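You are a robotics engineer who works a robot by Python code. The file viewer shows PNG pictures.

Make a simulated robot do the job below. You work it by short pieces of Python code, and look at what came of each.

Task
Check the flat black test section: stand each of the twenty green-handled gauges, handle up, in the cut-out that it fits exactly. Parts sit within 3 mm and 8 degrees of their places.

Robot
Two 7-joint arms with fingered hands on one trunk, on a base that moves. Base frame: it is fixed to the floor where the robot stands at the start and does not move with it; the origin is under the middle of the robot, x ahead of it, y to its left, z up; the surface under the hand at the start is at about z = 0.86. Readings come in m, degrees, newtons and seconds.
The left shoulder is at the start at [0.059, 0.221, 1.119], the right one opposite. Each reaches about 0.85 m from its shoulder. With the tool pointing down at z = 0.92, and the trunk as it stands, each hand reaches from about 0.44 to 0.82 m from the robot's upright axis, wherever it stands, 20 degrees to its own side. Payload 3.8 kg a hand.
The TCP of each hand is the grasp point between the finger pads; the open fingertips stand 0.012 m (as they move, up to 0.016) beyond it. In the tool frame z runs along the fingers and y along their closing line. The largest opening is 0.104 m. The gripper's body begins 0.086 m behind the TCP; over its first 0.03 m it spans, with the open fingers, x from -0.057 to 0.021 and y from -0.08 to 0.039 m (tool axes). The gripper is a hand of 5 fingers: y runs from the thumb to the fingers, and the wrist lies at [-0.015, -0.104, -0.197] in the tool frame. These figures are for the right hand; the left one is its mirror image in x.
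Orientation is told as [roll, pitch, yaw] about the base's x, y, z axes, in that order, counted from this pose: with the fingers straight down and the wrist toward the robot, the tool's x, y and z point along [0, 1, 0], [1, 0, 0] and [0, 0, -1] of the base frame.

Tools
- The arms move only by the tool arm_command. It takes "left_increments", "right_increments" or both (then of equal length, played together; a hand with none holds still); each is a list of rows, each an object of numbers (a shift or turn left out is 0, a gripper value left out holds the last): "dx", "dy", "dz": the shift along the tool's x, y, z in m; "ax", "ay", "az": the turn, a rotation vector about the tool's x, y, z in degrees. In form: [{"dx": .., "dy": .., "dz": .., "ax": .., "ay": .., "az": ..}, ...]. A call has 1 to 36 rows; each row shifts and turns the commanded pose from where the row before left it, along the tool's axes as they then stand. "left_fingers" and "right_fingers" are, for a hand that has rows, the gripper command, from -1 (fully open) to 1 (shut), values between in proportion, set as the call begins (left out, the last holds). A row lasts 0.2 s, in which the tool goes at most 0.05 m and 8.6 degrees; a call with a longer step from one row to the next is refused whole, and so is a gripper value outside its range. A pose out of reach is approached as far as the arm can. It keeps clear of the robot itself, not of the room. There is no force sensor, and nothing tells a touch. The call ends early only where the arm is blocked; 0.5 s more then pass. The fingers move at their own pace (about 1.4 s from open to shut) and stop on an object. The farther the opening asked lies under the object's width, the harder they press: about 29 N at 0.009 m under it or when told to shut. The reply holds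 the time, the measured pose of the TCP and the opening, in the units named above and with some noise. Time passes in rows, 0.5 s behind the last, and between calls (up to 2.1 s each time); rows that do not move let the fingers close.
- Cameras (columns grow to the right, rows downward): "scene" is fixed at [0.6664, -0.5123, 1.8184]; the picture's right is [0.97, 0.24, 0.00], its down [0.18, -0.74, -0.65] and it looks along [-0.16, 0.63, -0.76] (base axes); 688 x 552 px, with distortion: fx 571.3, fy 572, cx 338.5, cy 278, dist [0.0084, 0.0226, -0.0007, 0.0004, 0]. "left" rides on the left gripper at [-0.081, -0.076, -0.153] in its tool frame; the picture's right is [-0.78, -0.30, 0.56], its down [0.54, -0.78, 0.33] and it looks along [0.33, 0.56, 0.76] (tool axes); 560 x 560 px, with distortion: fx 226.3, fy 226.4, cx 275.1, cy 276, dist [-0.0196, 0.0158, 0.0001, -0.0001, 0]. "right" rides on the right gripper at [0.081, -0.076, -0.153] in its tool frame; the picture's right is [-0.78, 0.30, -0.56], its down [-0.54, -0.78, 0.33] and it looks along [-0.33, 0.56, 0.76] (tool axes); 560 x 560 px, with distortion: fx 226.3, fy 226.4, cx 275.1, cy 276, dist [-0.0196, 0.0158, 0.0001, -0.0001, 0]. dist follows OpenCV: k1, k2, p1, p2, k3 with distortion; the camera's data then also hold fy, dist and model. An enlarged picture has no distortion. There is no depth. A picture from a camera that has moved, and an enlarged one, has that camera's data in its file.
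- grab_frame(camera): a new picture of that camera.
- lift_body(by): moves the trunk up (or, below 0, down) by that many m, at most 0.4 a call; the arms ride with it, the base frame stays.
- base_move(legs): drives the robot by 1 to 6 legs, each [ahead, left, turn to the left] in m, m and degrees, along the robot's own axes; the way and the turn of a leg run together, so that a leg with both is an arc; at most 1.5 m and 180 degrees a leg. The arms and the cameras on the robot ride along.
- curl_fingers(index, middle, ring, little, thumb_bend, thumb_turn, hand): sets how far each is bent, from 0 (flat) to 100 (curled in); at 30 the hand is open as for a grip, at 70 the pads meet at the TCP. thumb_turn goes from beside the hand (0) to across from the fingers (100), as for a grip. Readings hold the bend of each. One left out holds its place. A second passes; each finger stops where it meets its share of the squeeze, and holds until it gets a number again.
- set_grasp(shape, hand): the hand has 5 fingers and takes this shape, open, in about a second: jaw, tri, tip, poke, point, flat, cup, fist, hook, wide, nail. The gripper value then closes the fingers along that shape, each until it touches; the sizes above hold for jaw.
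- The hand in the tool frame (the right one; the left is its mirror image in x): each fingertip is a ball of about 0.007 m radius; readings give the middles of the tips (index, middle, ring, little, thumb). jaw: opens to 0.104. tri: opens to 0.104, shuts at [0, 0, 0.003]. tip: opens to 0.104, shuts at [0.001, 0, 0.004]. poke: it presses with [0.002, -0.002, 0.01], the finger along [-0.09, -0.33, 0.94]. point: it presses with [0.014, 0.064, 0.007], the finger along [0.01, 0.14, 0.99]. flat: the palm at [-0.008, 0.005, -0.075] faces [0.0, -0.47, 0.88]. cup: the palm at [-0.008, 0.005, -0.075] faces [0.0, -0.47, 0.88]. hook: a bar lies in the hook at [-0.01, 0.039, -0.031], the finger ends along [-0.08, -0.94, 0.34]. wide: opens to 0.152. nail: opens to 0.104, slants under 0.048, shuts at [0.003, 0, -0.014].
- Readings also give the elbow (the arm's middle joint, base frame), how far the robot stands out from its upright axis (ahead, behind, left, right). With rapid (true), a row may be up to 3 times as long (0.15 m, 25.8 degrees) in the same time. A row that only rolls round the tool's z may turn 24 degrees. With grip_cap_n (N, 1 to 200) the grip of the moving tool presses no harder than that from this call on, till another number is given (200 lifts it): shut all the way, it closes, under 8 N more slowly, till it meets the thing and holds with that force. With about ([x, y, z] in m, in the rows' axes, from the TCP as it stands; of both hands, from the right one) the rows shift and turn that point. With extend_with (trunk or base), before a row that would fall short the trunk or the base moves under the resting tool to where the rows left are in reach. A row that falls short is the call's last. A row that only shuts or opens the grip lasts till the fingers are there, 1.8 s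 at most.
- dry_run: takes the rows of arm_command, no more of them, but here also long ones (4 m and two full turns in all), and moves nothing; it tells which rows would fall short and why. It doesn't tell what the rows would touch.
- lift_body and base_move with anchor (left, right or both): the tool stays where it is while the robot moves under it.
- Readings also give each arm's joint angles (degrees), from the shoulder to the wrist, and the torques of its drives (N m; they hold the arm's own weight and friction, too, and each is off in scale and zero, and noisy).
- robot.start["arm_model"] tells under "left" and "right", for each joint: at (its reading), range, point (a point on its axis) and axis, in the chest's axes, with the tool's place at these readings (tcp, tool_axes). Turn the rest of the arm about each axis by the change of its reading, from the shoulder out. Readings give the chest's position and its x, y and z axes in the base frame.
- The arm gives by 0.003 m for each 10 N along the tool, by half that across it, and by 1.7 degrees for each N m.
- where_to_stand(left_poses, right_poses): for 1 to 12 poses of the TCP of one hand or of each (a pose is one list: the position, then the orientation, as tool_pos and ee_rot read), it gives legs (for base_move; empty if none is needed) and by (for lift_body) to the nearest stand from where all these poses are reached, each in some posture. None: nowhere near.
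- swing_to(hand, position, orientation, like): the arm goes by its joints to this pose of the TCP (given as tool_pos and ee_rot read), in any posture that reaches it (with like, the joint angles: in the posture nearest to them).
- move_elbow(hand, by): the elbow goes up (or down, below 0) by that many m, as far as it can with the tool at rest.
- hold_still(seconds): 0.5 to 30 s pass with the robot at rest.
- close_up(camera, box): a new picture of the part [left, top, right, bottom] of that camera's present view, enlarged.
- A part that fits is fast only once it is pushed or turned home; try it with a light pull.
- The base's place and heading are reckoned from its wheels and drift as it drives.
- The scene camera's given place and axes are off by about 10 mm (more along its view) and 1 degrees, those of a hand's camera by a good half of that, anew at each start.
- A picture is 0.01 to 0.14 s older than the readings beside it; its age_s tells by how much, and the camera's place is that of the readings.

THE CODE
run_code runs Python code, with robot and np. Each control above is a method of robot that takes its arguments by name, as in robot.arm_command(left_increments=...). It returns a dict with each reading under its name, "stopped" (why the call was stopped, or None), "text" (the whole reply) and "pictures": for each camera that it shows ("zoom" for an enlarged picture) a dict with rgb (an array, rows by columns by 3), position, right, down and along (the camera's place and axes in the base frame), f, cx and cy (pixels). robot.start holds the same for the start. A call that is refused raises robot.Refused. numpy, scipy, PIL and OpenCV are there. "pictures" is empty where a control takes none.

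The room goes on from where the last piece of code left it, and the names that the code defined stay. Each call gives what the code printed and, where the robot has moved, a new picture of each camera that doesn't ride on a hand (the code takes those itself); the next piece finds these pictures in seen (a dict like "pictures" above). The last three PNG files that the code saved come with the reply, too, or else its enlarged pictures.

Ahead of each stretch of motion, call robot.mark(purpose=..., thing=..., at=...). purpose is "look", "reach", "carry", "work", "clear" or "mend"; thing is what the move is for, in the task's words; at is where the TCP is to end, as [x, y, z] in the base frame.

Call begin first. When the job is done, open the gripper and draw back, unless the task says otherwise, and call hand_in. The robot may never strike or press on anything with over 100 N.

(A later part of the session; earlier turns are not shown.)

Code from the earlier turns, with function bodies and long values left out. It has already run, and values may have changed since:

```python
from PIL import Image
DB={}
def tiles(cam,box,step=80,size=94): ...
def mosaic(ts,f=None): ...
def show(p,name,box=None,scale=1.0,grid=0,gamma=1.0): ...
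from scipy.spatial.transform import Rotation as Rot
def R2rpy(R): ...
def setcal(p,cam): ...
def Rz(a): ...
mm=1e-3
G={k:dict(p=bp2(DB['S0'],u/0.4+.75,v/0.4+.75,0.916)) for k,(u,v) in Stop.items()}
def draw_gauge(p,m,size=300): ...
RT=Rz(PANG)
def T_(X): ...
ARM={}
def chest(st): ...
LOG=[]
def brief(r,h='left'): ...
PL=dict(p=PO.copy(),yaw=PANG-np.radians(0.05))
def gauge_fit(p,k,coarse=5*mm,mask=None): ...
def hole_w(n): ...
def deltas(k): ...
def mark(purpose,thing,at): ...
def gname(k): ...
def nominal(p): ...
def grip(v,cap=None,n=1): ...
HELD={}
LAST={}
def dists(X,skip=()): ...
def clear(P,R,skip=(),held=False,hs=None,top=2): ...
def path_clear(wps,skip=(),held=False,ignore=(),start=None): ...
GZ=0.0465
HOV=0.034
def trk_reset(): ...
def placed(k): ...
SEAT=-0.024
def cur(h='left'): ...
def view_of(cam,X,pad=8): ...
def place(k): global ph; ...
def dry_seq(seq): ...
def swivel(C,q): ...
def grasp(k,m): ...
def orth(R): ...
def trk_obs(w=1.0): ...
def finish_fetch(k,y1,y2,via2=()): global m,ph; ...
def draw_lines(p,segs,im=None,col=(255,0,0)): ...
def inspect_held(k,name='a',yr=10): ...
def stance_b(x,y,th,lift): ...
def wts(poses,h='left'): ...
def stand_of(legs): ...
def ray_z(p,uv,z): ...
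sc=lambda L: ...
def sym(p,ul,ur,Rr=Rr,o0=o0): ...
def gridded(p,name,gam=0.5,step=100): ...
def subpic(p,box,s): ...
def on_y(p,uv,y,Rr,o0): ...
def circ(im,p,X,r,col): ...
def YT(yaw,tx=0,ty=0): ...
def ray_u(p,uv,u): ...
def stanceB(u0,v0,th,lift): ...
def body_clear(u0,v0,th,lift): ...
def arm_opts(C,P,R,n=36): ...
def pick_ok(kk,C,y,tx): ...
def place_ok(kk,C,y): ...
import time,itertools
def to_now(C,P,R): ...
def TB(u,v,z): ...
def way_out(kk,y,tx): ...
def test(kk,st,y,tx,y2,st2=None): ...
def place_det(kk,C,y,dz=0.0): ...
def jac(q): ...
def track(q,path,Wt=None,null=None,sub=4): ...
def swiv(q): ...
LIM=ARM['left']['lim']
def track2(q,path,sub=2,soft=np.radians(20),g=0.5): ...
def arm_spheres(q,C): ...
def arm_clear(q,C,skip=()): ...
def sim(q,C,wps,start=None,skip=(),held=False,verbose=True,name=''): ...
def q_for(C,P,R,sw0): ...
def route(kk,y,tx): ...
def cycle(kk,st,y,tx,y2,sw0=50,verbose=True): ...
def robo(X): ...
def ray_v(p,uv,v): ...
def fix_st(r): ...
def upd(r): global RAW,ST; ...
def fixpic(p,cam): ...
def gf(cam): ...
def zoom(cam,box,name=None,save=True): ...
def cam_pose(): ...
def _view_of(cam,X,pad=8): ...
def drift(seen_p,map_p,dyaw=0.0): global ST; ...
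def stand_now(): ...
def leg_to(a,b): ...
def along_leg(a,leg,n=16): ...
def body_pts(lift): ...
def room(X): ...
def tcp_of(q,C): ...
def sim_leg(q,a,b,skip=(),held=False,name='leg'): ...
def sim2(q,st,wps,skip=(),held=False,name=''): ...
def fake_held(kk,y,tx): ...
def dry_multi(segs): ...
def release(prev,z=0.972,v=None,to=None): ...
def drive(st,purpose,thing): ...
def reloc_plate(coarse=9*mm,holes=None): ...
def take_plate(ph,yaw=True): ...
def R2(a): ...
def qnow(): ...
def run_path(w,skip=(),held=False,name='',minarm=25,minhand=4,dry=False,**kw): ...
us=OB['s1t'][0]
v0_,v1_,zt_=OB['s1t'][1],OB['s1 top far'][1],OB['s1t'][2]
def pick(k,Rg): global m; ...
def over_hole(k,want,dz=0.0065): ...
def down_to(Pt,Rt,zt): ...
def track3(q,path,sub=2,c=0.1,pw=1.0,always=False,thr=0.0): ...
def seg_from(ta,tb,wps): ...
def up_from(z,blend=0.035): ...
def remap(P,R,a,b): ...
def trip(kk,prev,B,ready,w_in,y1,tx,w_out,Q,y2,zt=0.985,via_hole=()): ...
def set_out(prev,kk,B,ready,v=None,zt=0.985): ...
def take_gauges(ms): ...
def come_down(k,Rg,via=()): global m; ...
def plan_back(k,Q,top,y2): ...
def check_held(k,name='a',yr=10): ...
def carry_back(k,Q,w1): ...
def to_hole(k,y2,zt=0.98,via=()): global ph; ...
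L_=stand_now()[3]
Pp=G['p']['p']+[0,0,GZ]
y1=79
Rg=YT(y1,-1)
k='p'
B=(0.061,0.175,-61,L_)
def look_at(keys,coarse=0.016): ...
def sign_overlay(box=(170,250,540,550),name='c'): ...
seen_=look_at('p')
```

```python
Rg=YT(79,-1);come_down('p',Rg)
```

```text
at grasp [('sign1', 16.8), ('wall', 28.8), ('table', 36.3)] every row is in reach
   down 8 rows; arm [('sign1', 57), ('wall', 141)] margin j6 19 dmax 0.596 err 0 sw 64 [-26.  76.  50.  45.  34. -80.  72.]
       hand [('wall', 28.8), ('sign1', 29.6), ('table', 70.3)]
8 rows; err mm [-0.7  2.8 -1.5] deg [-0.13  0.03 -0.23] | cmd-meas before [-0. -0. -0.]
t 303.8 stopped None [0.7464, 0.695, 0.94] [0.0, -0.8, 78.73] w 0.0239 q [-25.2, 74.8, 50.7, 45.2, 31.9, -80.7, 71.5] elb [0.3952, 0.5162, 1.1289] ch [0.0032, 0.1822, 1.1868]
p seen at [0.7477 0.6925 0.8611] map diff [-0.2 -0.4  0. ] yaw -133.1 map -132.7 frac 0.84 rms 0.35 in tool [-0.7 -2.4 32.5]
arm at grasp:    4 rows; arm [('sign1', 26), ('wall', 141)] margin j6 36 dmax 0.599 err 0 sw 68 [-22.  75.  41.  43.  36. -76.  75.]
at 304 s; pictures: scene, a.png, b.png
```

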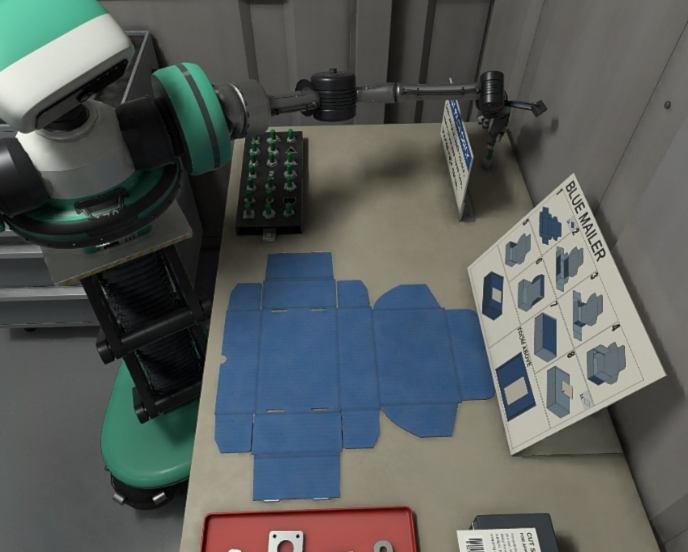

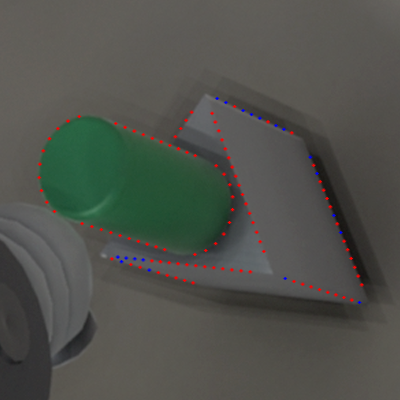

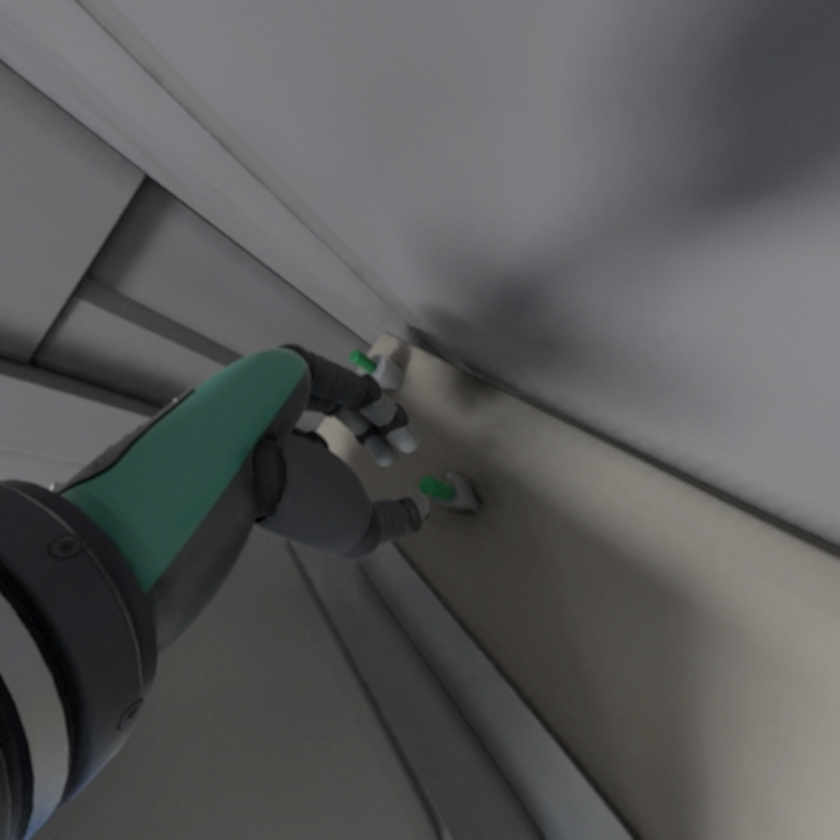

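```python
pw=setcal(mosaic(tiles('left',[150,120,360,290]),f=1100),'left');DB['Lq']=pw;gridded(pw,'c',gam=0.55)
try: mq=look_at('q',coarse=0.006)
except Exception as e_: print(e_)
ok=pick('p',Rg)
if ok: Q=(-0.06,-0.04,-32,L_);w1=plan_back('p',Q,[(TB(0.885,0.43,1.124),YT(55,-2),0,0.045)],18)
```

```text
q map diff [ 0.6 -0.3  0. ] yaw -141.0 map -140.4 frac 0.78 rms 0.49
4 rows; err mm [-0.1  0.5  0.2] deg [-0.05  0.06  0.25] | cmd-meas before [ 0.4 -1.1  0.4]
t 305.1 stopped None [0.748, 0.6922, 0.909] [0.1, -0.9, 79.33] w 0.0239 q [-21.8, 74.4, 42.0, 43.3, 34.6, -77.2, 74.8] elb [0.3936, 0.5092, 1.1198] ch [0.0034, 0.1823, 1.1868]
p seen at [0.7471 0.6927 0.8611] map diff [-0.8 -0.2  0. ] yaw -133.0 map -132.7 frac 0.80 rms 0.41 in tool [1.  1.3 0.4]
t 307.1 stopped None [0.7472, 0.6905, 0.908] [0.0, -0.9, 79.33] w 0.0041 q [-21.3, 74.7, 41.3, 43.0, 34.9, -77.1, 74.9] elb [0.3923, 0.5067, 1.1187] ch [0.0035, 0.1822, 1.1868]
  tips [[-0.0095, 0.0066, 0.0036], [0.0097, 0.0105, 0.0034], [-0.0005, -0.0091, 0.0029]] [70.0, 68.0, 100.0, 100.0, 68.0, 100.0]
coarse top 0.92 [0.1 0.5] score 0.805 yaw 2.5 tilt [-0.1  1.4]
held p dx [ 0.02  0.18  0.39  0.08 -0.16 -0.01] sd [0.22 0.14 0.23 0.18 0.29 0.42] n [(76, 82)] med 0.3
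in tool: bottom [ 1.3  0.3 46.7] grip pt [1.4 2.  2.7] axis deg [0.1 2.3]
moved by [ 0.1 -1.   0. ] yaw 2.9
lean in hand 2.3
tool at hole [0.411  0.5035 0.9431] [ 0.1 -2.3 15.3] seated clearance [('i', 1.1), ('plate', 10.8), ('o', 18.2)]
   lift 9 rows; arm [('sign1', 35), ('wall', 140)] margin j6 18 dmax 0.598 err 0 sw 33 [-28.  74.  86.  66.  21. -97.  37.]
       hand [('sign1', 17.1), ('wall', 28.3), ('q', 88.0)]
   leg [0.0839, -0.2341, 30.56] body (38, 'rail') [('sign1', 19.5), ('wall', 75.8), ('arm:m', 145)] hand ends at [0.518 0.608 1.12 ] yaw 86
   to hole 14 rows; arm [('cab', 101), ('slab', 132)] margin j6 18 dmax 0.546 err 0 sw 24 [-24.  30.  91.  99.  60. -90. -30.]
       hand [('plate', 4.9), ('o', 14.5), ('i', 16.1)]
every row is in reach
at 307 s; pictures: scene, c.png, a.png, b.png
```

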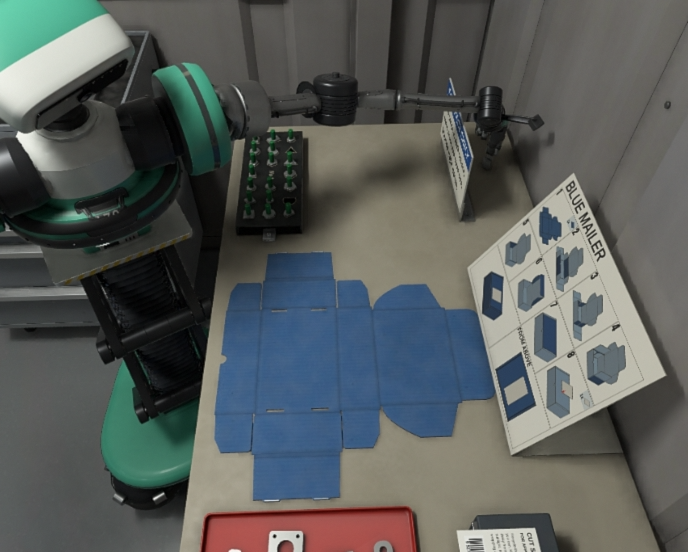

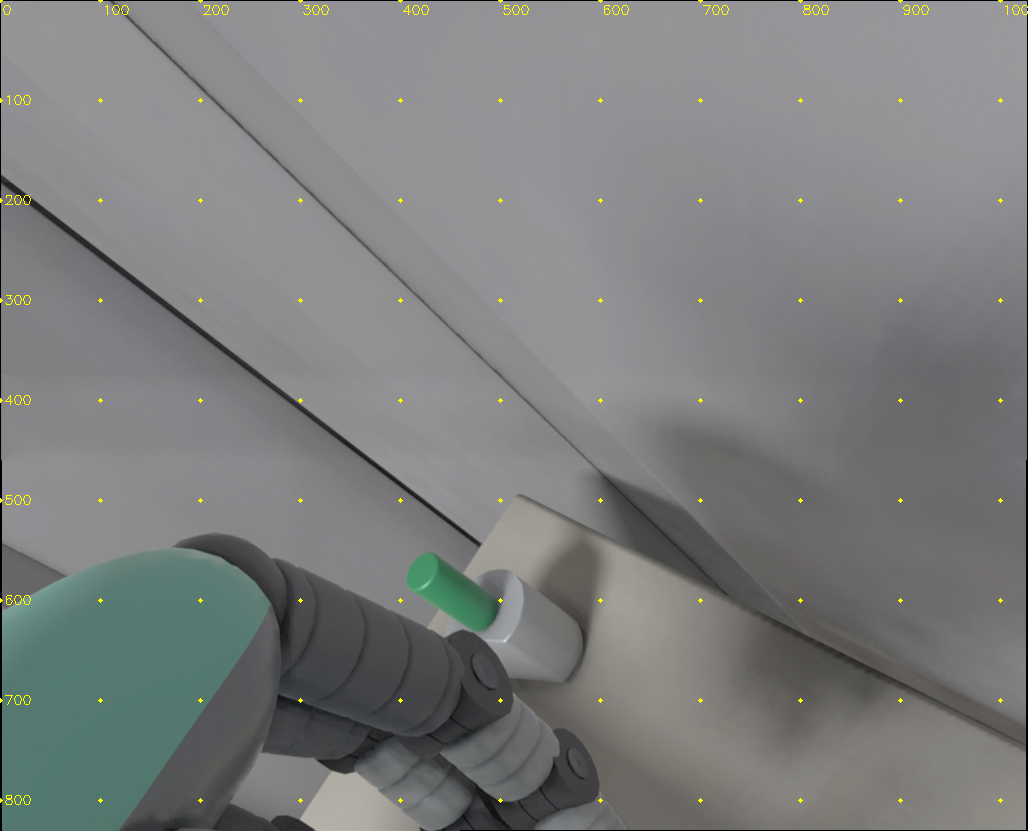

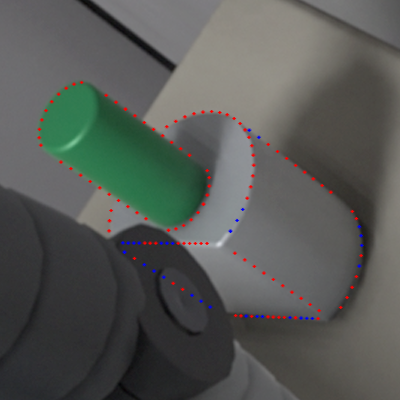

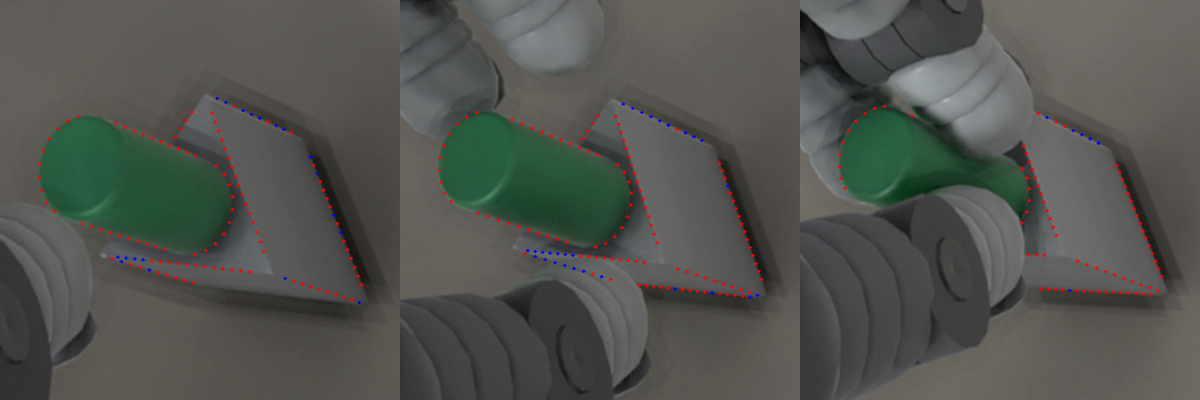

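```python
_reloc=reloc_plate
def reloc_plate(coarse=13*mm,holes=None): return _reloc(coarse,holes)
ph=carry_back(k,Q,w1)
```

```text
lift 9 rows; arm [('sign1', 35), ('wall', 140)] margin j6 18 dmax 0.598 err 0 sw 33 [-28.  74.  86.  66.  21. -97.  37.]
       hand [('sign1', 17.1), ('wall', 28.3), ('q', 88.0)]
9 rows; err mm [ 0.1 -0.9 -0.2] deg [-0.1   0.02 -0.07] | cmd-meas before [-0.4  0.6  0.1]
t 309.4 stopped None [0.7272, 0.6621, 1.1241] [0.0, -1.9, 54.93] w 0.0038 q [-27.3, 74.0, 85.9, 66.1, 21.3, -97.6, 36.7] elb [0.3845, 0.5248, 1.135] ch [0.0036, 0.1826, 1.1846]
on the leg [('sign1', 23.1), ('wall', 71.9), ('h', 188.3)]
coarse top 0.98 [-0.2  0.7] score 0.878 yaw 0.0 tilt [-1.5  0.4]
held p dx [ 0.9  -0.11  0.34  0.01 -1.22  0.86] sd [0.27 0.12 0.23 0.09 0.46 0.57] n [(78, 82)] med 0.51
in tool: bottom [ 0.3  1.3 46.3] grip pt [1.1 1.7 2.3] axis deg [1.  0.5]
slip in hand mm [-1.   1.  -0.8] deg [-1.7 -0.9 -0.4] [[-0.008, 0.0068, 0.0042], [0.0097, 0.0105, 0.0034], [-0.0005, -0.0091, 0.0029]] [70.0, 68.0, 100.0, 100.0, 69.0, 100.0]
t 311.9 stopped None [0.3481, 0.7282, 1.1246] [0.1, -2.0, 84.83] w 0.0044 q [-27.3, 74.0, 85.8, 66.0, 21.3, -97.6, 36.8] elb [0.1174, 0.4358, 1.1387] ch [-0.0413, -0.0501, 1.1851]
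leg [0.0839, -0.2341, 30.56] took 2.5 s stand (-0.0513, -0.0344, -32.26, 0.058) wanted (-0.06, -0.04, -32, 0.058)
[[-0.0083, 0.0068, 0.0045], [0.0097, 0.0105, 0.0034], [0.0005, -0.0089, 0.0027]]
plate [ 0.04 -0.03 -0.22  0.33  8.02 -0.45] 89 rms 0.14 frac 0.98 ['A1', 'A2', 'B1', 'C1', 'C2']
at 312 s; pictures: scene, b.png, c.png
```

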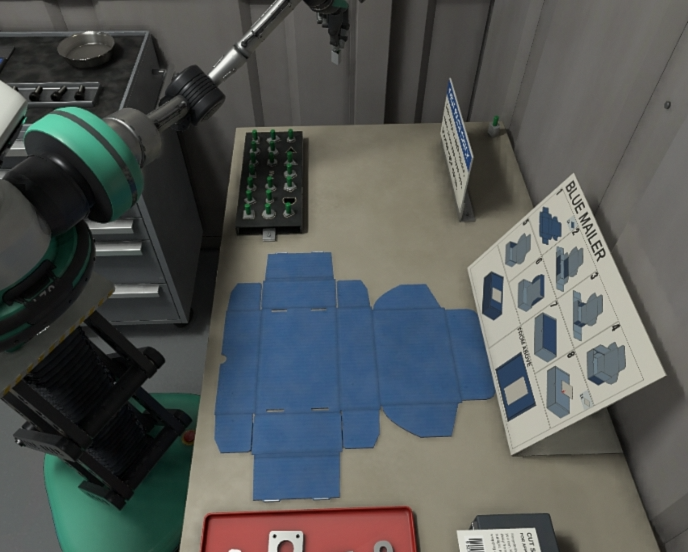

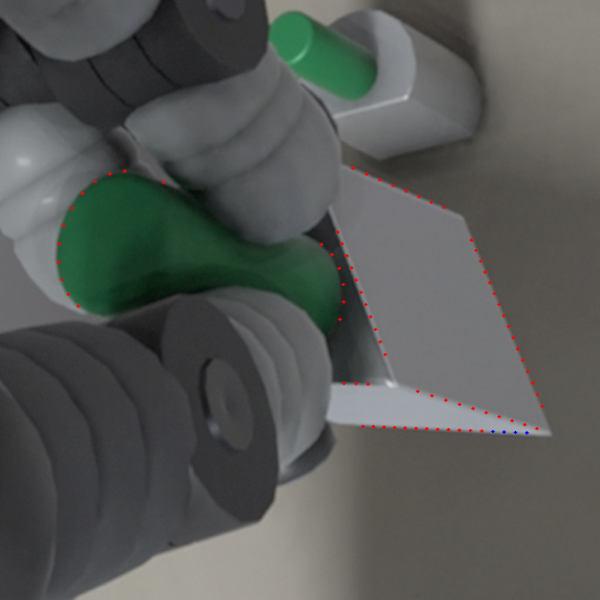

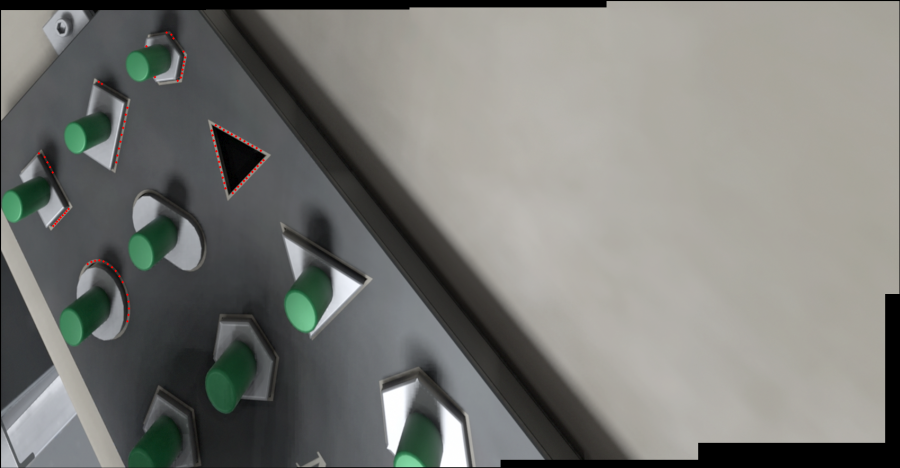

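```python
take_plate(ph,yaw=True)
to_hole('p',16,via=[(TB(0.48,0.56,1.03),YT(45,-2),0.06,0.045)])
```

```text
drift mended: mm [-0.8 -8.1] deg 0.22 | stand (-0.0521, -0.0435, -32.04, 0.058)
tool at hole [0.4114 0.5038 0.9423] [ 1.  -0.5 15. ] seated clearance [('i', 1.7), ('plate', 10.3), ('o', 17.6)]
every row is in reach
   to hole 14 rows; arm [('cab', 112), ('g', 124)] margin j6 18 dmax 0.548 err 0 sw 25 [-26.  30.  92.  98.  59. -91. -32.]
       hand [('plate', 4.9), ('o', 14.5), ('i', 16.1)]
15 rows; err mm [-1.  -2.2 -0.1] deg [-0.27 -0.1  -0.03] | cmd-meas before [ 0. -0.  0.]
t 315.0 stopped None [0.2504, 0.5968, 0.9425] [0.7, -0.6, 15.05] w 0.0044 q [-25.2, 29.9, 92.7, 98.4, 58.9, -92.3, -32.1] elb [-0.0081, 0.339, 0.9779] ch [-0.0379, -0.0595, 1.1848]
[[-0.0083, 0.0068, 0.0045], [0.0097, 0.0105, 0.0034], [0.0005, -0.0089, 0.0027]] [70.0, 68.0, 100.0, 100.0, 68.0, 100.0]
plate [ 0.15  0.02  0.11  0.48 -0.77 -0.64] 103 0.2 ['A1', 'A2', 'A4', 'B1', 'B2', 'B3', 'C1', 'C2']
coarse top 0.99 [1.2 0.1] score 0.816 yaw 0.0 tilt [2.9 0.7]
held p dx [ 0.39 -0.93 -1.44 -0.12 -0.29  0.25] sd [0.25 0.21 0.25 0.27 0.43 0.63] n [(78, 80)] med 0.87
  rel: bottom mm [-2.27 -1.88  7.07] tilt deg [1.99 0.36] yaw -1.59
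scene shift [ 0.11 -0.49 -0.64]
held p dx [ 0.01  0.11  0.01  0.1   0.1  -0.23] sd [0.16 0.15 0.22 0.08 0.1  0.1 ] n [(78, 80), (73, 75)] med 0.88
  rel: bottom mm [-2.26 -1.76  6.85] tilt deg [2.1  0.34] yaw -1.58
in tool: bottom [ 0.5  0.3 46.2] grip pt [0.7 2.3 2.3] axis deg [0.3 2.7]
slip in hand mm [ 0.2 -1.  -0.1] deg [2.1 0.6 1.5]
at 315 s; pictures: scene, a.png
```

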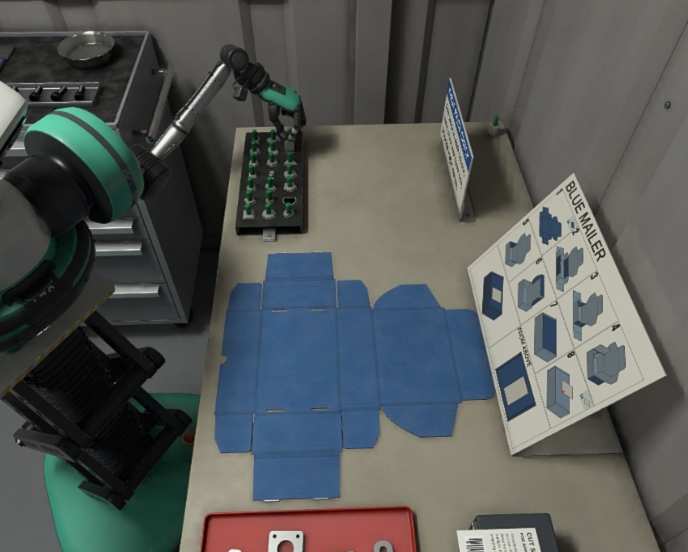

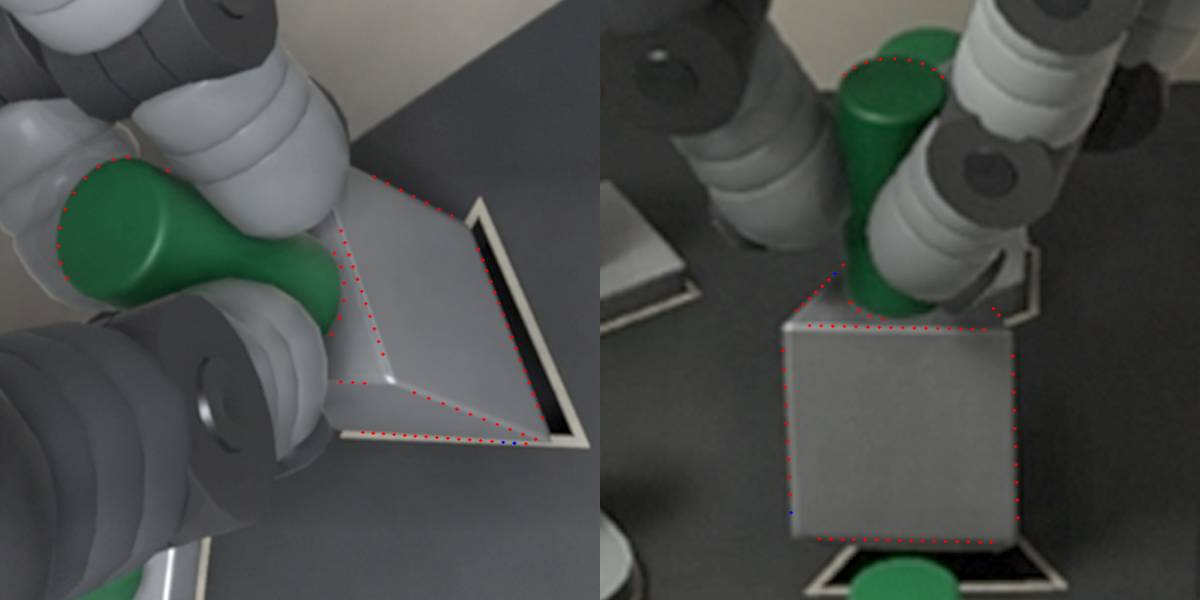

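```python
z=place(k)
print(z)
```

```text
3 rows; err mm [-0.6  0.6  0.6] deg [0.13 0.26 0.01] | cmd-meas before [0.4 0.4 0.1]
t 315.7 stopped None [0.2501, 0.6006, 0.9403] [0.6, -2.4, 16.55] w 0.0044 q [-24.2, 28.5, 92.9, 98.9, 58.4, -90.4, -31.9] elb [-0.0079, 0.3351, 0.9732] ch [-0.0379, -0.0595, 1.1848]
[[-0.0083, 0.0068, 0.0045], [0.0097, 0.0105, 0.0034], [0.0005, -0.0089, 0.0027]] [70.0, 68.0, 100.0, 100.0, 68.0, 100.0]
plate [ 0.08  0.01  0.02 -0.23 -1.39 -0.31] 115 0.2 ['A1', 'A2', 'A4', 'B1', 'B2', 'B3', 'C1', 'C2']
coarse top 0.99 [0.1 0.5] score 0.792 yaw 0.0 tilt [0.3 0.3]
held p dx [ 0.28  0.29  0.27 -0.14 -0.63  0.33] sd [0.25 0.2  0.24 0.28 0.43 0.59] n [(83, 87)] med 0.38
  rel: bottom mm [-0.58  1.09  3.75] tilt deg [0.62 0.09] yaw 0.37
scene shift [-0.57 -0.79 -0.7 ]
held p dx [-0.05  0.12 -0.05  0.21  0.25 -0.34] sd [0.17 0.15 0.2  0.08 0.11 0.11] n [(81, 85), (79, 81)] med 0.72
  rel: bottom mm [-0.46  1.29  3.4 ] tilt deg [0.74 0.14] yaw 0.32
in tool: bottom [ 0.5  0.  46.2] grip pt [0.8 2.5 2.3] axis deg [0.4 3.2]
slip in hand mm [-0.  -0.2  0. ] deg [ 0.5 -0.  -0.2]
8 rows; err mm [0.6 0.2 0.5] deg [ 0.11 -0.14 -0.17] | cmd-meas before [ 0.5 -0.1 -0.4]
t 317.6 stopped None [0.2509, 0.5992, 0.912] [0.5, -3.4, 15.95] w 0.004 q [-22.9, 25.6, 91.1, 98.1, 58.1, -86.9, -34.9] elb [-0.0124, 0.3223, 0.9635] ch [-0.038, -0.0596, 1.1848]
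[[-0.0086, 0.0057, 0.0044], [0.0085, 0.0095, 0.0034], [-0.0004, -0.0104, 0.0037]] [70.0, 69.0, 100.0, 100.0, 68.0, 100.0]
depth by handle top: -23.5 mm (seat -24.0) score 0.98 | by arm -23.8 plate seen
-0.023499999999999993
at 318 s; pictures: scene, b.png, a.png
```

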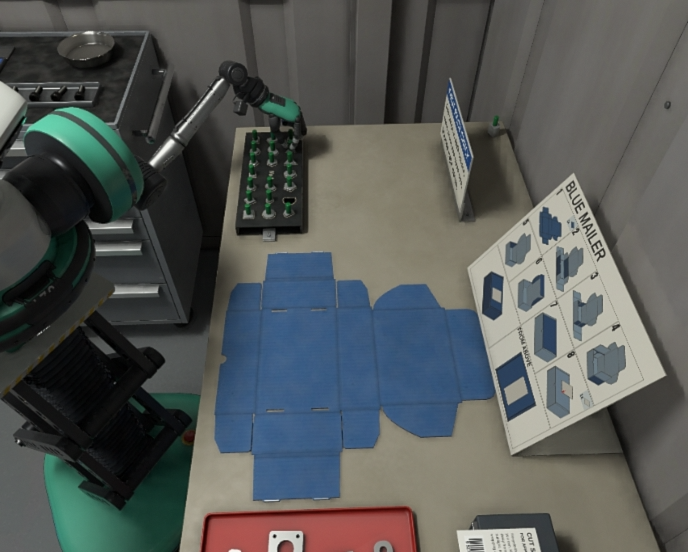

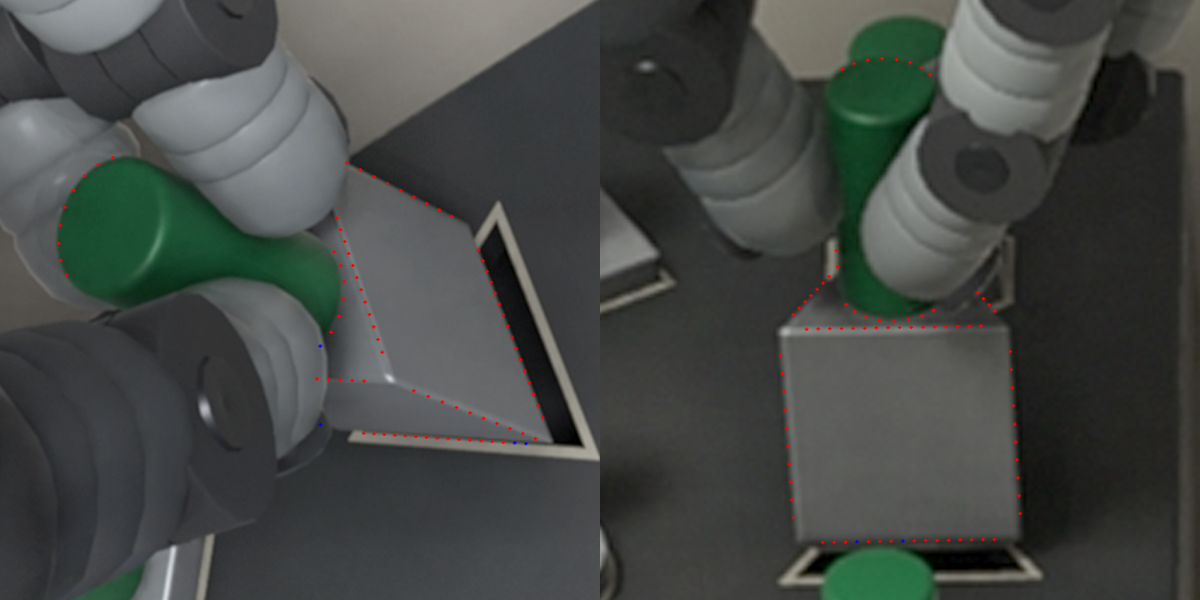

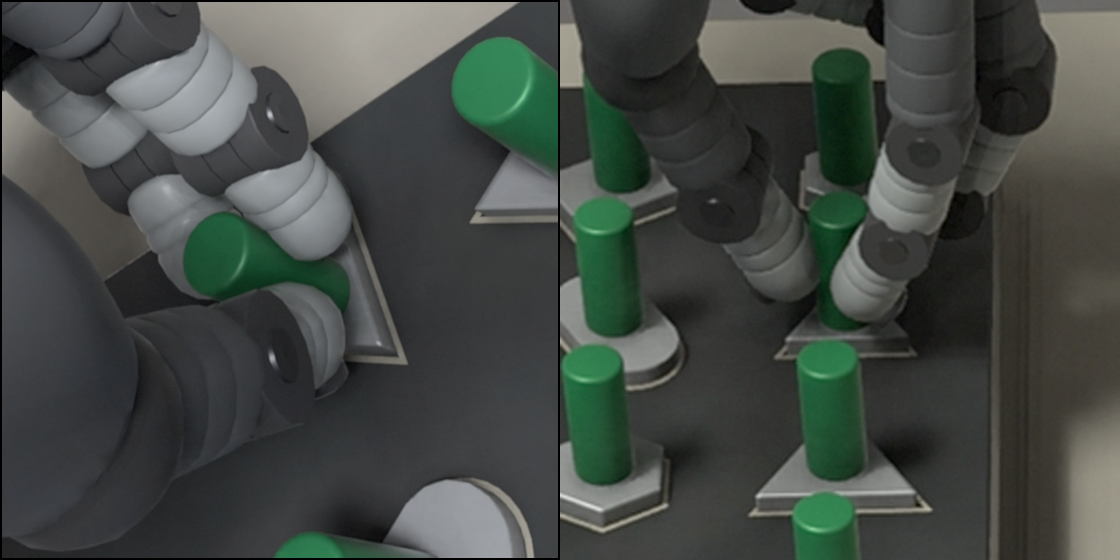

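```python
placed('p');take_plate(LAST['ph'],yaw=False)
def vline(views):
    A=[];b=[]
    for p,uv in views:
        uv=np.array(uv,float);d=T_(np.c_[(uv[:,0]-p['cx'])/p['f'],(uv[:,1]-p['cy'])/p['f'],np.ones(len(uv))]@p['R'].T);t=T_(p['t'])
        for x in d: n=np.array([-x[1],x[0]])/np.hypot(x[0],x[1]);A.append(n);b.append(n@t[:2])
    s=np.linalg.lstsq(np.array(A),np.array(b),rcond=None)[0];return s.round(4),((np.array(A)@s-b)/mm).round(1)
print(T_(DB['Lq']['t']))
print('seam',vline([(DB['Lq'],[(125,15),(730,597)]),(DB['wallS'],[(413,380),(510,15)])]))
print('flat edge',vline([(DB['Lq'],[(400,208),(800,625)]),(DB['wallS'],[(445,468),(520,190)])]))
print('corner',vline([(DB['Lq'],[(0,178),(480,544)]),(DB['wallS'],[(200,322),(262,0)])]))
Pq=G['q']['p']+[0,0,GZ];print(T_(Pq),np.round(deltas('q'),1))
out=[]
for th,lift in itertools.product(range(-60,-24,5),(-0.09,-0.06,-0.03,0,0.03,0.058)):
    best=None
    for u0 in np.arange(0.05,0.13,0.005):
        for v0 in np.arange(0.18,0.27,0.005):
            if body_clear(u0,v0,th,lift)[0]<25: continue
            C=stanceB(u0,v0,th,lift);S=C[0]@ARM['left']['P'][1]+C[1];d=max(np.linalg.norm(Pq+[0,0,dz]+YT(52,-3)@ARM['left']['wt']-S) for dz in(0,0.035))
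            if best is None or d<best[0]: best=(round(d,4),round(u0,3),round(v0,3),th,lift,T_(S).round(3).tolist())
    if best: out.append(best)
for o in sorted(out)[:8]: print(str(o).replace('np.float64',''))
for lf in(-0.03,0,0.03,0.058): print(str(min(o for o in out if o[4]==lf)).replace('np.float64',''))
```

```text
drift mended: mm [0.3 1.4] deg -0.00 | stand (-0.0514, -0.0421, -32.04, 0.058)
[0.9501 0.3405 1.0904]
seam (array([1.029 , 0.6599]), array([-0.1,  0.1,  0.4, -0.4]))
flat edge (array([1.007, 0.535]), array([ 0.4, -0.4,  1.1, -1.2]))
corner (array([1.0136, 1.0137]), array([-0.3,  0.3,  0.8, -0.9]))
[0.957  0.5882 0.9076] [-113.6]
((0.5689), (0.125), (0.265), -25, -0.09, [0.308, 0.424, 1.024])
((0.5705), (0.115), (0.26), -30, -0.09, [0.311, 0.402, 1.024])
((0.5712), (0.11), (0.25), -35, -0.09, [0.318, 0.374, 1.024])
((0.5752), (0.105), (0.24), -40, -0.09, [0.323, 0.346, 1.024])
((0.5823), (0.1), (0.23), -45, -0.09, [0.326, 0.316, 1.024])
((0.5877), (0.095), (0.25), -35, -0.06, [0.293, 0.381, 1.056])
((0.5878), (0.11), (0.265), -25, -0.06, [0.282, 0.429, 1.056])
((0.5894), (0.1), (0.255), -30, -0.06, [0.286, 0.403, 1.056])
((0.6017), (0.085), (0.25), -35, -0.03, [0.273, 0.388, 1.088])
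((0.6154), (0.07), (0.23), -45, 0, [0.271, 0.342, 1.119])
((0.634), (0.06), (0.21), -55, 0.03, [0.269, 0.296, 1.151])
((0.6389), (0.065), (0.2), -60, 0.058, [0.275, 0.278, 1.18])
at 318 s; pictures: none, as the robot has not moved
```

```python
def torso_clear(st):
    C=stanceB(*st);a=np.radians(np.arange(0,360,10));ring=np.c_[-0.03+0.18*np.cos(a),0.185*np.sin(a),np.full(len(a),-0.112)]
    sh=np.array([[0.04+0.088*np.cos(b),y,0.088*np.sin(b)] for b in a for y in(0.17,0.22,0.27)]);out={}
    for nm,X,r_ in(('ring',ring,0.015),('shoulder',sh,0.0)):
        W=X@C[0].T+C[1];d={n:float(v.min()) for n,v in dists(W).items()};d.update({n:float(v.min()) for n,v in room(T_(W)).items()});n=min(d,key=d.get);out[nm]=(n,round((d[n]-r_)/mm))
    return out
def sim_lift(q,a,lift):
    P,R=tcp_of(q,stanceB(*a));path=[]
    for l in np.linspace(a[3],lift,8)[1:]: C=stanceB(*a[:3],l);path.append((C[0].T@(P-C[1]),C[0].T@R))
    Qs=track2(q,path,g=0);mg=np.degrees(np.minimum(Qs-LIM[:,0],LIM[:,1]-Qs)).min(0);print('   trunk to',lift,'margin j%d %.0f'%(mg.argmin()+1,mg.min()),'sw %.0f'%swiv(Qs[-1]),np.degrees(Qs[-1]).round(0));return Qs[-1]
def tripq(B,ready,y1,tx,top,Q,raise_to=None,via=()):
    H0=dict(HELD);A=stand_now();A2=A[:3]+(B[3],);Rg=YT(y1,tx);ra=remap(*ready,A,B);print(B,body_clear(*B),torso_clear(B),'ready now at',T_(ra[0]).round(3),'yaw %.0f'%R2rpy(ra[1])[2])
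    w0=up_from(0.985)+[(ra[0],ra[1],0,0.045)];q=sim(qnow(),chest(ST),w0,start=cur(),skip=('p',),name='out')[0];q=sim_lift(q,A,B[3])
    sim_leg(q,A2,B);w1=[(Pq+[0,0,0.085],Rg,0.04,0.04),(Pq+[0,0,HOV],Rg,0.005,0.03),(Pq,Rg,0,0.012)];q=sim2(q,B,w1,skip=('q',),name='in')
    fake_held('q',y1,tx);w2=[(Pq+[0,0,0.012],Rg,0.002,0.012),(Pq+[0,0,0.085],Rg,0.04,0.035),top+(0,0.045)];q=sim2(q,B,w2,skip=('q',),held=True,name='back');sim_leg(q,B,Q,skip=('q',),held=True)
    Q2=Q
    if raise_to is not None: q=sim_lift(q,Q,raise_to);Q2=Q[:3]+(raise_to,)
    H=hole_w('A6');Rh=YT(y1-114,tx);w3=list(via)+down_to(H+[0,0,0.053],Rh,0.98);q=sim2(q,Q2,w3,skip=('q',),held=True,name='to hole')
    n_=lambda w,n:[(a[0],a[1],n) for a in w]
    print('   DRY',dry_multi([(A,n_(w0[1:],2)),(A2,n_(w0[-1:],2)),(B,n_(w1,2)+n_(w2[1:],2)),(Q2,n_(w3[:-2],5)+[(H+[0,0,SEAT+GZ],Rh,2)])]));HELD.update(H0)
print([r['stands out'] for r in LOG[-40::6]])
for B,Q in (((0.088,0.238,-36,-0.045),(-0.1,-0.08,-28,-0.045)),((0.085,0.225,-44,-0.045),(-0.1,-0.08,-30,-0.045))):
    tripq(B,(TB(0.915,0.57,1.085),YT(52,-8)),54,-3,(TB(0.915,0.57,1.118),YT(35,-4)),Q)
```

```text
[[0.504, 0.37, 0.962, 0.565], [0.503, 0.388, 0.717, 0.565], [0.504, 0.389, 0.917, 0.565], [0.504, 0.386, 0.73, 0.566], [0.504, 0.348, 0.866, 0.565], [0.504, 0.377, 0.903, 0.565], [0.503, 0.376, 0.904, 0.565]]
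(0.088, 0.238, -36, -0.045) (22, 'slab') {'ring': ('plate', 48), 'shoulder': ('j', 67)} ready now at [0.751 0.346 1.085] yaw 56
   out 15 rows; arm [('b', 95), ('g', 95)] margin j6 21 dmax 0.568 err 0 sw 100 [-26. 108.  25.  59.  70. -64.  59.]
   trunk to -0.045 margin j6 37 sw 76 [ -2. 107.  29.  59.  65. -78.  48.]
   leg [-0.0412, 0.3102, -3.96] body (22, 'slab') [('sign1', 15.3), ('wall', 49.9), ('arm:g', 134)] hand ends at [0.911 0.584 1.081] yaw 53
   in 10 rows; arm [('sign1', 24), ('j', 128)] margin j1 27 dmax 0.603 err 0 sw 105 [-39. 111.  31.  44.  85. -55.  52.]
       hand [('wall', 1.3), ('sign1', 29.7), ('table', 35.6)]
   back 9 rows; arm [('sign1', 32), ('j', 129)] margin j1 28 dmax 0.602 err 0 sw 75 [ -8. 112.  36.  46.  82. -74.  22.]
       hand [('wall', 1.3), ('sign1', 29.7), ('sign2', 325.9)]
   leg [0.0091, -0.3696, 8.0] body (22, 'slab') [('sign1', 17.8), ('wall', 41.0), ('arm:g', 141)] hand ends at [0.673 0.364 1.118] yaw 43
   to hole 18 rows; arm [('slab', 6), ('table', 7)] margin j6 -21 dmax 0.588 err 0 sw 1 [  14.   52.   71.   88.   81. -135.  -66.]
       hand [('plate', 4.9), ('c', 16.0), ('e', 20.0)]
   DRY every row is in reach
(0.085, 0.225, -44, -0.045) (18, 'slab') {'ring': ('plate', 52), 'shoulder': ('g', 65)} ready now at [0.689 0.467 1.085] yaw 64
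   out 13 rows; arm [('g', 102), ('b', 103)] margin j6 22 dmax 0.562 err 0 sw 63 [-15.  86.  43.  62.  43. -76.  47.]
   trunk to -0.045 margin j6 27 sw 41 [ -4.  90.  57.  59.  38. -88.  34.]
   leg [-0.0572, 0.295, -11.96] body (18, 'slab') [('sign1', 16.1), ('wall', 49.5), ('arm:b', 100)] hand ends at [0.911 0.584 1.082] yaw 53
   in 10 rows; arm [('sign1', 18), ('r', 112)] margin j6 28 dmax 0.602 err 0 sw 78 [-29.  94.  43.  44.  65. -62.  45.]
       hand [('wall', 1.3), ('sign1', 29.7), ('table', 35.6)]
   back 9 rows; arm [('sign1', 26), ('r', 113)] margin j6 31 dmax 0.602 err 0 sw 42 [ -3.  99.  56.  45.  56. -84.  13.]
       hand [('wall', 1.3), ('sign1', 29.7), ('sign2', 325.9)]
   leg [0.0359, -0.3558, 14.0] body (18, 'slab') [('sign1', 17.8), ('wall', 41.0), ('arm:r', 127)] hand ends at [0.622 0.456 1.118] yaw 49
   to hole 19 rows; arm [('slab', 8), ('table', 9)] margin j6 -21 dmax 0.592 err 0 sw 3 [   9.   53.   76.   88.   82. -135.  -67.]
       hand [('plate', 4.9), ('c', 16.0), ('e', 20.0)]
   DRY every row is in reach
at 318 s; pictures: scene
```

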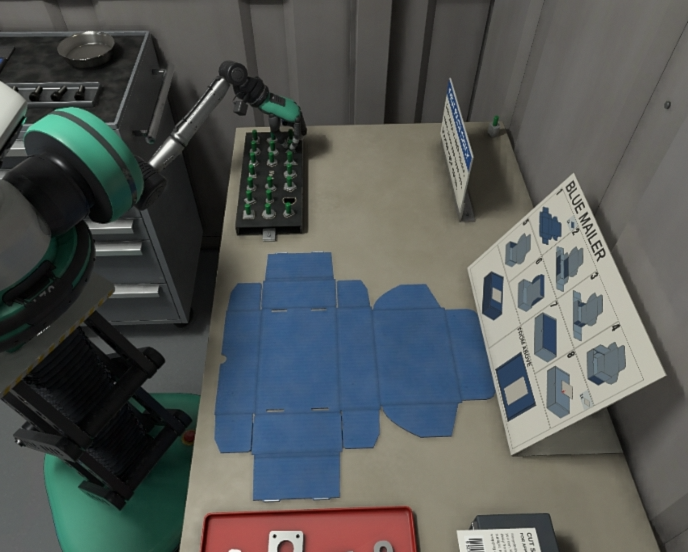

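```python
B=(0.088,0.238,-36,-0.06)
for Q,rz in (((-0.1,-0.08,-28,-0.06),0.06),((-0.08,-0.05,-34,-0.06),0.1),((-0.12,0.0,-36,-0.06),0.1),((-0.05,-0.1,-28,-0.06),0.12)):
    print('---',Q,rz);tripq(B,(TB(0.915,0.57,1.095),YT(52,-6)),56,-3,(TB(0.91,0.57,1.122),YT(35,-4)),Q,raise_to=rz)
```

```text
--- (-0.1, -0.08, -28, -0.06) 0.06
(0.088, 0.238, -36, -0.06) (30, 'slab') {'ring': ('plate', 33), 'shoulder': ('j', 51)} ready now at [0.751 0.346 1.095] yaw 56
   out 15 rows; arm [('g', 97), ('b', 98)] margin j6 21 dmax 0.576 err 0 sw 99 [-29. 109.  29.  55.  73. -65.  55.]
   trunk to -0.06 margin j6 35 sw 74 [ -5. 110.  34.  53.  68. -80.  43.]
   leg [-0.0412, 0.3102, -3.96] body (30, 'slab') [('sign1', 26.0), ('wall', 48.8), ('arm:g', 122)] hand ends at [0.911 0.584 1.091] yaw 53
   in 10 rows; arm [('sign1', 22), ('r', 113)] margin j1 31 dmax 0.603 err 0 sw 99 [-35. 110.  34.  45.  80. -59.  53.]
       hand [('wall', 1.8), ('sign1', 31.1), ('table', 35.6)]
   back 9 rows; arm [('sign1', 30), ('r', 114)] margin j1 32 dmax 0.602 err 0 sw 68 [ -6. 112.  40.  46.  79. -78.  21.]
       hand [('wall', 1.8), ('sign1', 31.1), ('sign2', 325.2)]
   leg [0.0091, -0.3696, 8.0] body (30, 'slab') [('sign1', 21.8), ('wall', 46.0), ('arm:g', 126)] hand ends at [0.668 0.363 1.122] yaw 43
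   trunk to 0.06 margin j2 36 sw 92 [-26. 107.  34.  53.  81. -63.  32.]
   to hole 18 rows; arm [('cab', 134), ('slab', 143)] margin j6 4 dmax 0.575 err 0 sw 35 [ -15.   49.   62.   86.   88. -109.  -74.]
       hand [('plate', 4.9), ('c', 16.0), ('e', 20.0)]
   DRY every row is in reach
--- (-0.08, -0.05, -34, -0.06) 0.1
(0.088, 0.238, -36, -0.06) (30, 'slab') {'ring': ('plate', 33), 'shoulder': ('j', 51)} ready now at [0.751 0.346 1.095] yaw 56
   out 15 rows; arm [('g', 97), ('b', 98)] margin j6 21 dmax 0.576 err 0 sw 99 [-29. 109.  29.  55.  73. -65.  55.]
   trunk to -0.06 margin j6 35 sw 74 [ -5. 110.  34.  53.  68. -80.  43.]
   leg [-0.0412, 0.3102, -3.96] body (30, 'slab') [('sign1', 26.0), ('wall', 48.8), ('arm:g', 122)] hand ends at [0.911 0.584 1.091] yaw 53
   in 10 rows; arm [('sign1', 22), ('r', 113)] margin j1 31 dmax 0.603 err 0 sw 99 [-35. 110.  34.  45.  80. -59.  53.]
       hand [('wall', 1.8), ('sign1', 31.1), ('table', 35.6)]
   back 9 rows; arm [('sign1', 30), ('r', 114)] margin j1 32 dmax 0.602 err 0 sw 68 [ -6. 112.  40.  46.  79. -78.  21.]
       hand [('wall', 1.8), ('sign1', 31.1), ('sign2', 325.2)]
   leg [0.0276, -0.3323, 2.0] body (30, 'slab') [('sign1', 21.8), ('wall', 46.0), ('arm:g', 125)] hand ends at [0.73  0.31  1.122] yaw 37
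   trunk to 0.1 margin j1 33 sw 99 [-33. 107.  32.  54.  82. -58.  35.]
   to hole 17 rows; arm [('cab', 126), ('b', 142)] margin j6 8 dmax 0.572 err 0 sw 39 [ -27.   38.   69.   94.   87. -105.  -75.]
       hand [('plate', 4.9), ('c', 16.0), ('e', 20.0)]
   DRY every row is in reach
--- (-0.12, 0.0, -36, -0.06) 0.1
(0.088, 0.238, -36, -0.06) (30, 'slab') {'ring': ('plate', 33), 'shoulder': ('j', 51)} ready now at [0.751 0.346 1.095] yaw 56
   out 15 rows; arm [('g', 97), ('b', 98)] margin j6 21 dmax 0.576 err 0 sw 99 [-29. 109.  29.  55.  73. -65.  55.]
   trunk to -0.06 margin j6 35 sw 74 [ -5. 110.  34.  53.  68. -80.  43.]
   leg [-0.0412, 0.3102, -3.96] body (30, 'slab') [('sign1', 26.0), ('wall', 48.8), ('arm:g', 122)] hand ends at [0.911 0.584 1.091] yaw 53
   in 10 rows; arm [('sign1', 22), ('r', 113)] margin j1 31 dmax 0.603 err 0 sw 99 [-35. 110.  34.  45.  80. -59.  53.]
       hand [('wall', 1.8), ('sign1', 31.1), ('table', 35.6)]
   back 9 rows; arm [('sign1', 30), ('r', 114)] margin j1 32 dmax 0.602 err 0 sw 68 [ -6. 112.  40.  46.  79. -78.  21.]
       hand [('wall', 1.8), ('sign1', 31.1), ('sign2', 325.2)]
   leg [-0.0284, -0.3148, 0.0] body (30, 'slab') [('sign1', 21.8), ('wall', 46.0), ('arm:g', 126)] hand ends at [0.702 0.332 1.122] yaw 35
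   trunk to 0.1 margin j1 33 sw 99 [-33. 107.  32.  54.  82. -58.  35.]
   to hole 17 rows; arm [('cab', 85), ('j', 157)] margin j6 14 dmax 0.572 err 0 sw 41 [-26.  41.  63.  95.  88. -99. -69.]
       hand [('plate', 4.9), ('c', 16.0), ('e', 20.0)]
   DRY every row is in reach
--- (-0.05, -0.1, -28, -0.06) 0.12
(0.088, 0.238, -36, -0.06) (30, 'slab') {'ring': ('plate', 33), 'shoulder': ('j', 51)} ready now at [0.751 0.346 1.095] yaw 56
   out 15 rows; arm [('g', 97), ('b', 98)] margin j6 21 dmax 0.576 err 0 sw 99 [-29. 109.  29.  55.  73. -65.  55.]
   trunk to -0.06 margin j6 35 sw 74 [ -5. 110.  34.  53.  68. -80.  43.]
   leg [-0.0412, 0.3102, -3.96] body (30, 'slab') [('sign1', 26.0), ('wall', 48.8), ('arm:g', 122)] hand ends at [0.911 0.584 1.091] yaw 53
   in 10 rows; arm [('sign1', 22), ('r', 113)] margin j1 31 dmax 0.603 err 0 sw 99 [-35. 110.  34.  45.  80. -59.  53.]
       hand [('wall', 1.8), ('sign1', 31.1), ('table', 35.6)]
   back 9 rows; arm [('sign1', 30), ('r', 114)] margin j1 32 dmax 0.602 err 0 sw 68 [ -6. 112.  40.  46.  79. -78.  21.]
       hand [('wall', 1.8), ('sign1', 31.1), ('sign2', 325.2)]
   leg [0.0621, -0.3601, 8.0] body (30, 'slab') [('sign1', 21.8), ('wall', 46.0), ('arm:b', 126)] hand ends at [0.718 0.343 1.122] yaw 43
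   trunk to 0.12 margin j1 30 sw 101 [-36. 106.  31.  55.  83. -55.  36.]
   to hole 18 rows; arm [('cab', 159), ('g', 168)] margin j6 11 dmax 0.571 err 0 sw 46 [ -29.   42.   64.   88.   90. -102.  -82.]
       hand [('plate', 4.9), ('c', 16.0), ('e', 20.0)]
   DRY every row is in reach
at 318 s; pictures: scene
```

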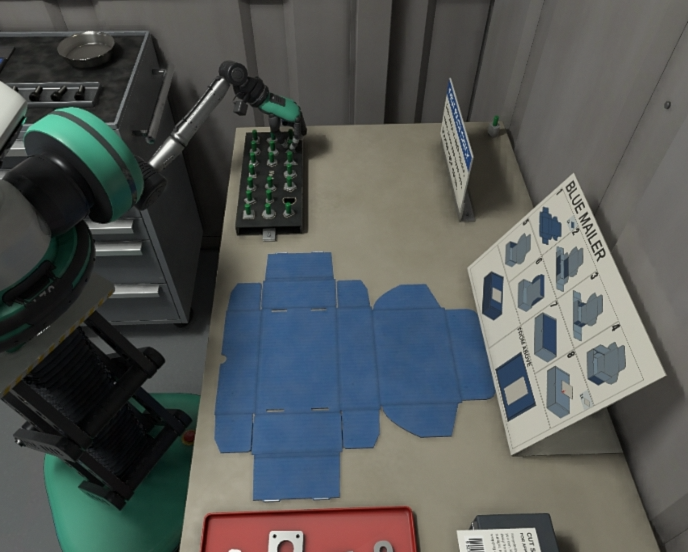

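```python
k='q';ready=(TB(0.912,0.57,1.095),YT(52,-6));ra=remap(*ready,stand_now(),B)
f_=lambda:up_from(0.985)+[(ra[0],ra[1],0,0.045)]
print(dry_seq([(a[0],a[1],3) for a in f_()]),path_clear(f_(),('p',)))
mark('clear',gname('p'),cur()[0]);grip(0.7);mark('reach',gname(k),ra[0])
if run_path(f_(),skip=('p',),name='out',minhand=0.0):
    r=upd(robot.lift_body(by=round(B[3]-stand_now()[3],3),anchor='left'));brief(r);trk_reset();print(stand_now(),ST['chest position'],Rot.from_matrix(chest(ST)[0]).as_euler('xyz',degrees=True).round(1),'model',stanceB(*stand_now())[1].round(4),ST['right_tool_pos'],ST['stands out'])
    def draw_body(name='c',box=(0,60,260,540)):
        pm=setcal(mosaic(tiles('scene',box),f=1400),'scene');im=(255*(pm['rgb']/255.)**0.55).astype(np.uint8).copy();S=stand_now();Bp=body_pts(S[3]);X=(Bp[:,:3]@Rz(np.radians(S[2])).T+[S[0],S[1],0])@RT.T
        for x,r_ in zip(X,Bp[:,3]): circ(im,pm,x,max(r_,0.004),(255,0,0))
        C=chest(ST);a=np.radians(np.arange(0,360,10))
        for x in np.c_[-0.03+0.18*np.cos(a),0.185*np.sin(a),np.full(len(a),-0.112)]@C[0].T+C[1]: circ(im,pm,x,0.015,(255,255,0))
        for x in np.array([[0.04+0.088*np.cos(b),y,0.088*np.sin(b)] for b in a for y in(0.17,0.27)])@C[0].T+C[1]: circ(im,pm,x,0.002,(0,0,255))
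        Image.fromarray(im).save(name+'.png');return pm
    DB['body2']=draw_body()
```

```text
every row is in reach [('i', -0.7), ('plate', 8.8), ('o', 18.3)]
t 319.1 stopped None [0.2511, 0.6006, 0.9116] [0.5, -3.4, 16.05] w 0.0158 q [-22.9, 25.6, 91.1, 98.1, 58.1, -86.9, -34.9] elb [-0.0122, 0.3237, 0.9635] ch [-0.0377, -0.0581, 1.1848]
  tips [[-0.0078, 0.0152, 0.0038], [0.0085, 0.0148, 0.0035], [0.0004, -0.0158, 0.0032]] [64.0, 64.0, 98.0, 99.0, 64.0, 100.0]
   out 15 rows; arm [('g', 97), ('b', 98)] margin j6 21 dmax 0.573 err 0 sw 98 [-28. 108.  29.  57.  71. -66.  56.]
       hand [('i', -0.9), ('plate', 8.6), ('o', 18.2)]
too near
at 319 s; pictures: scene
```

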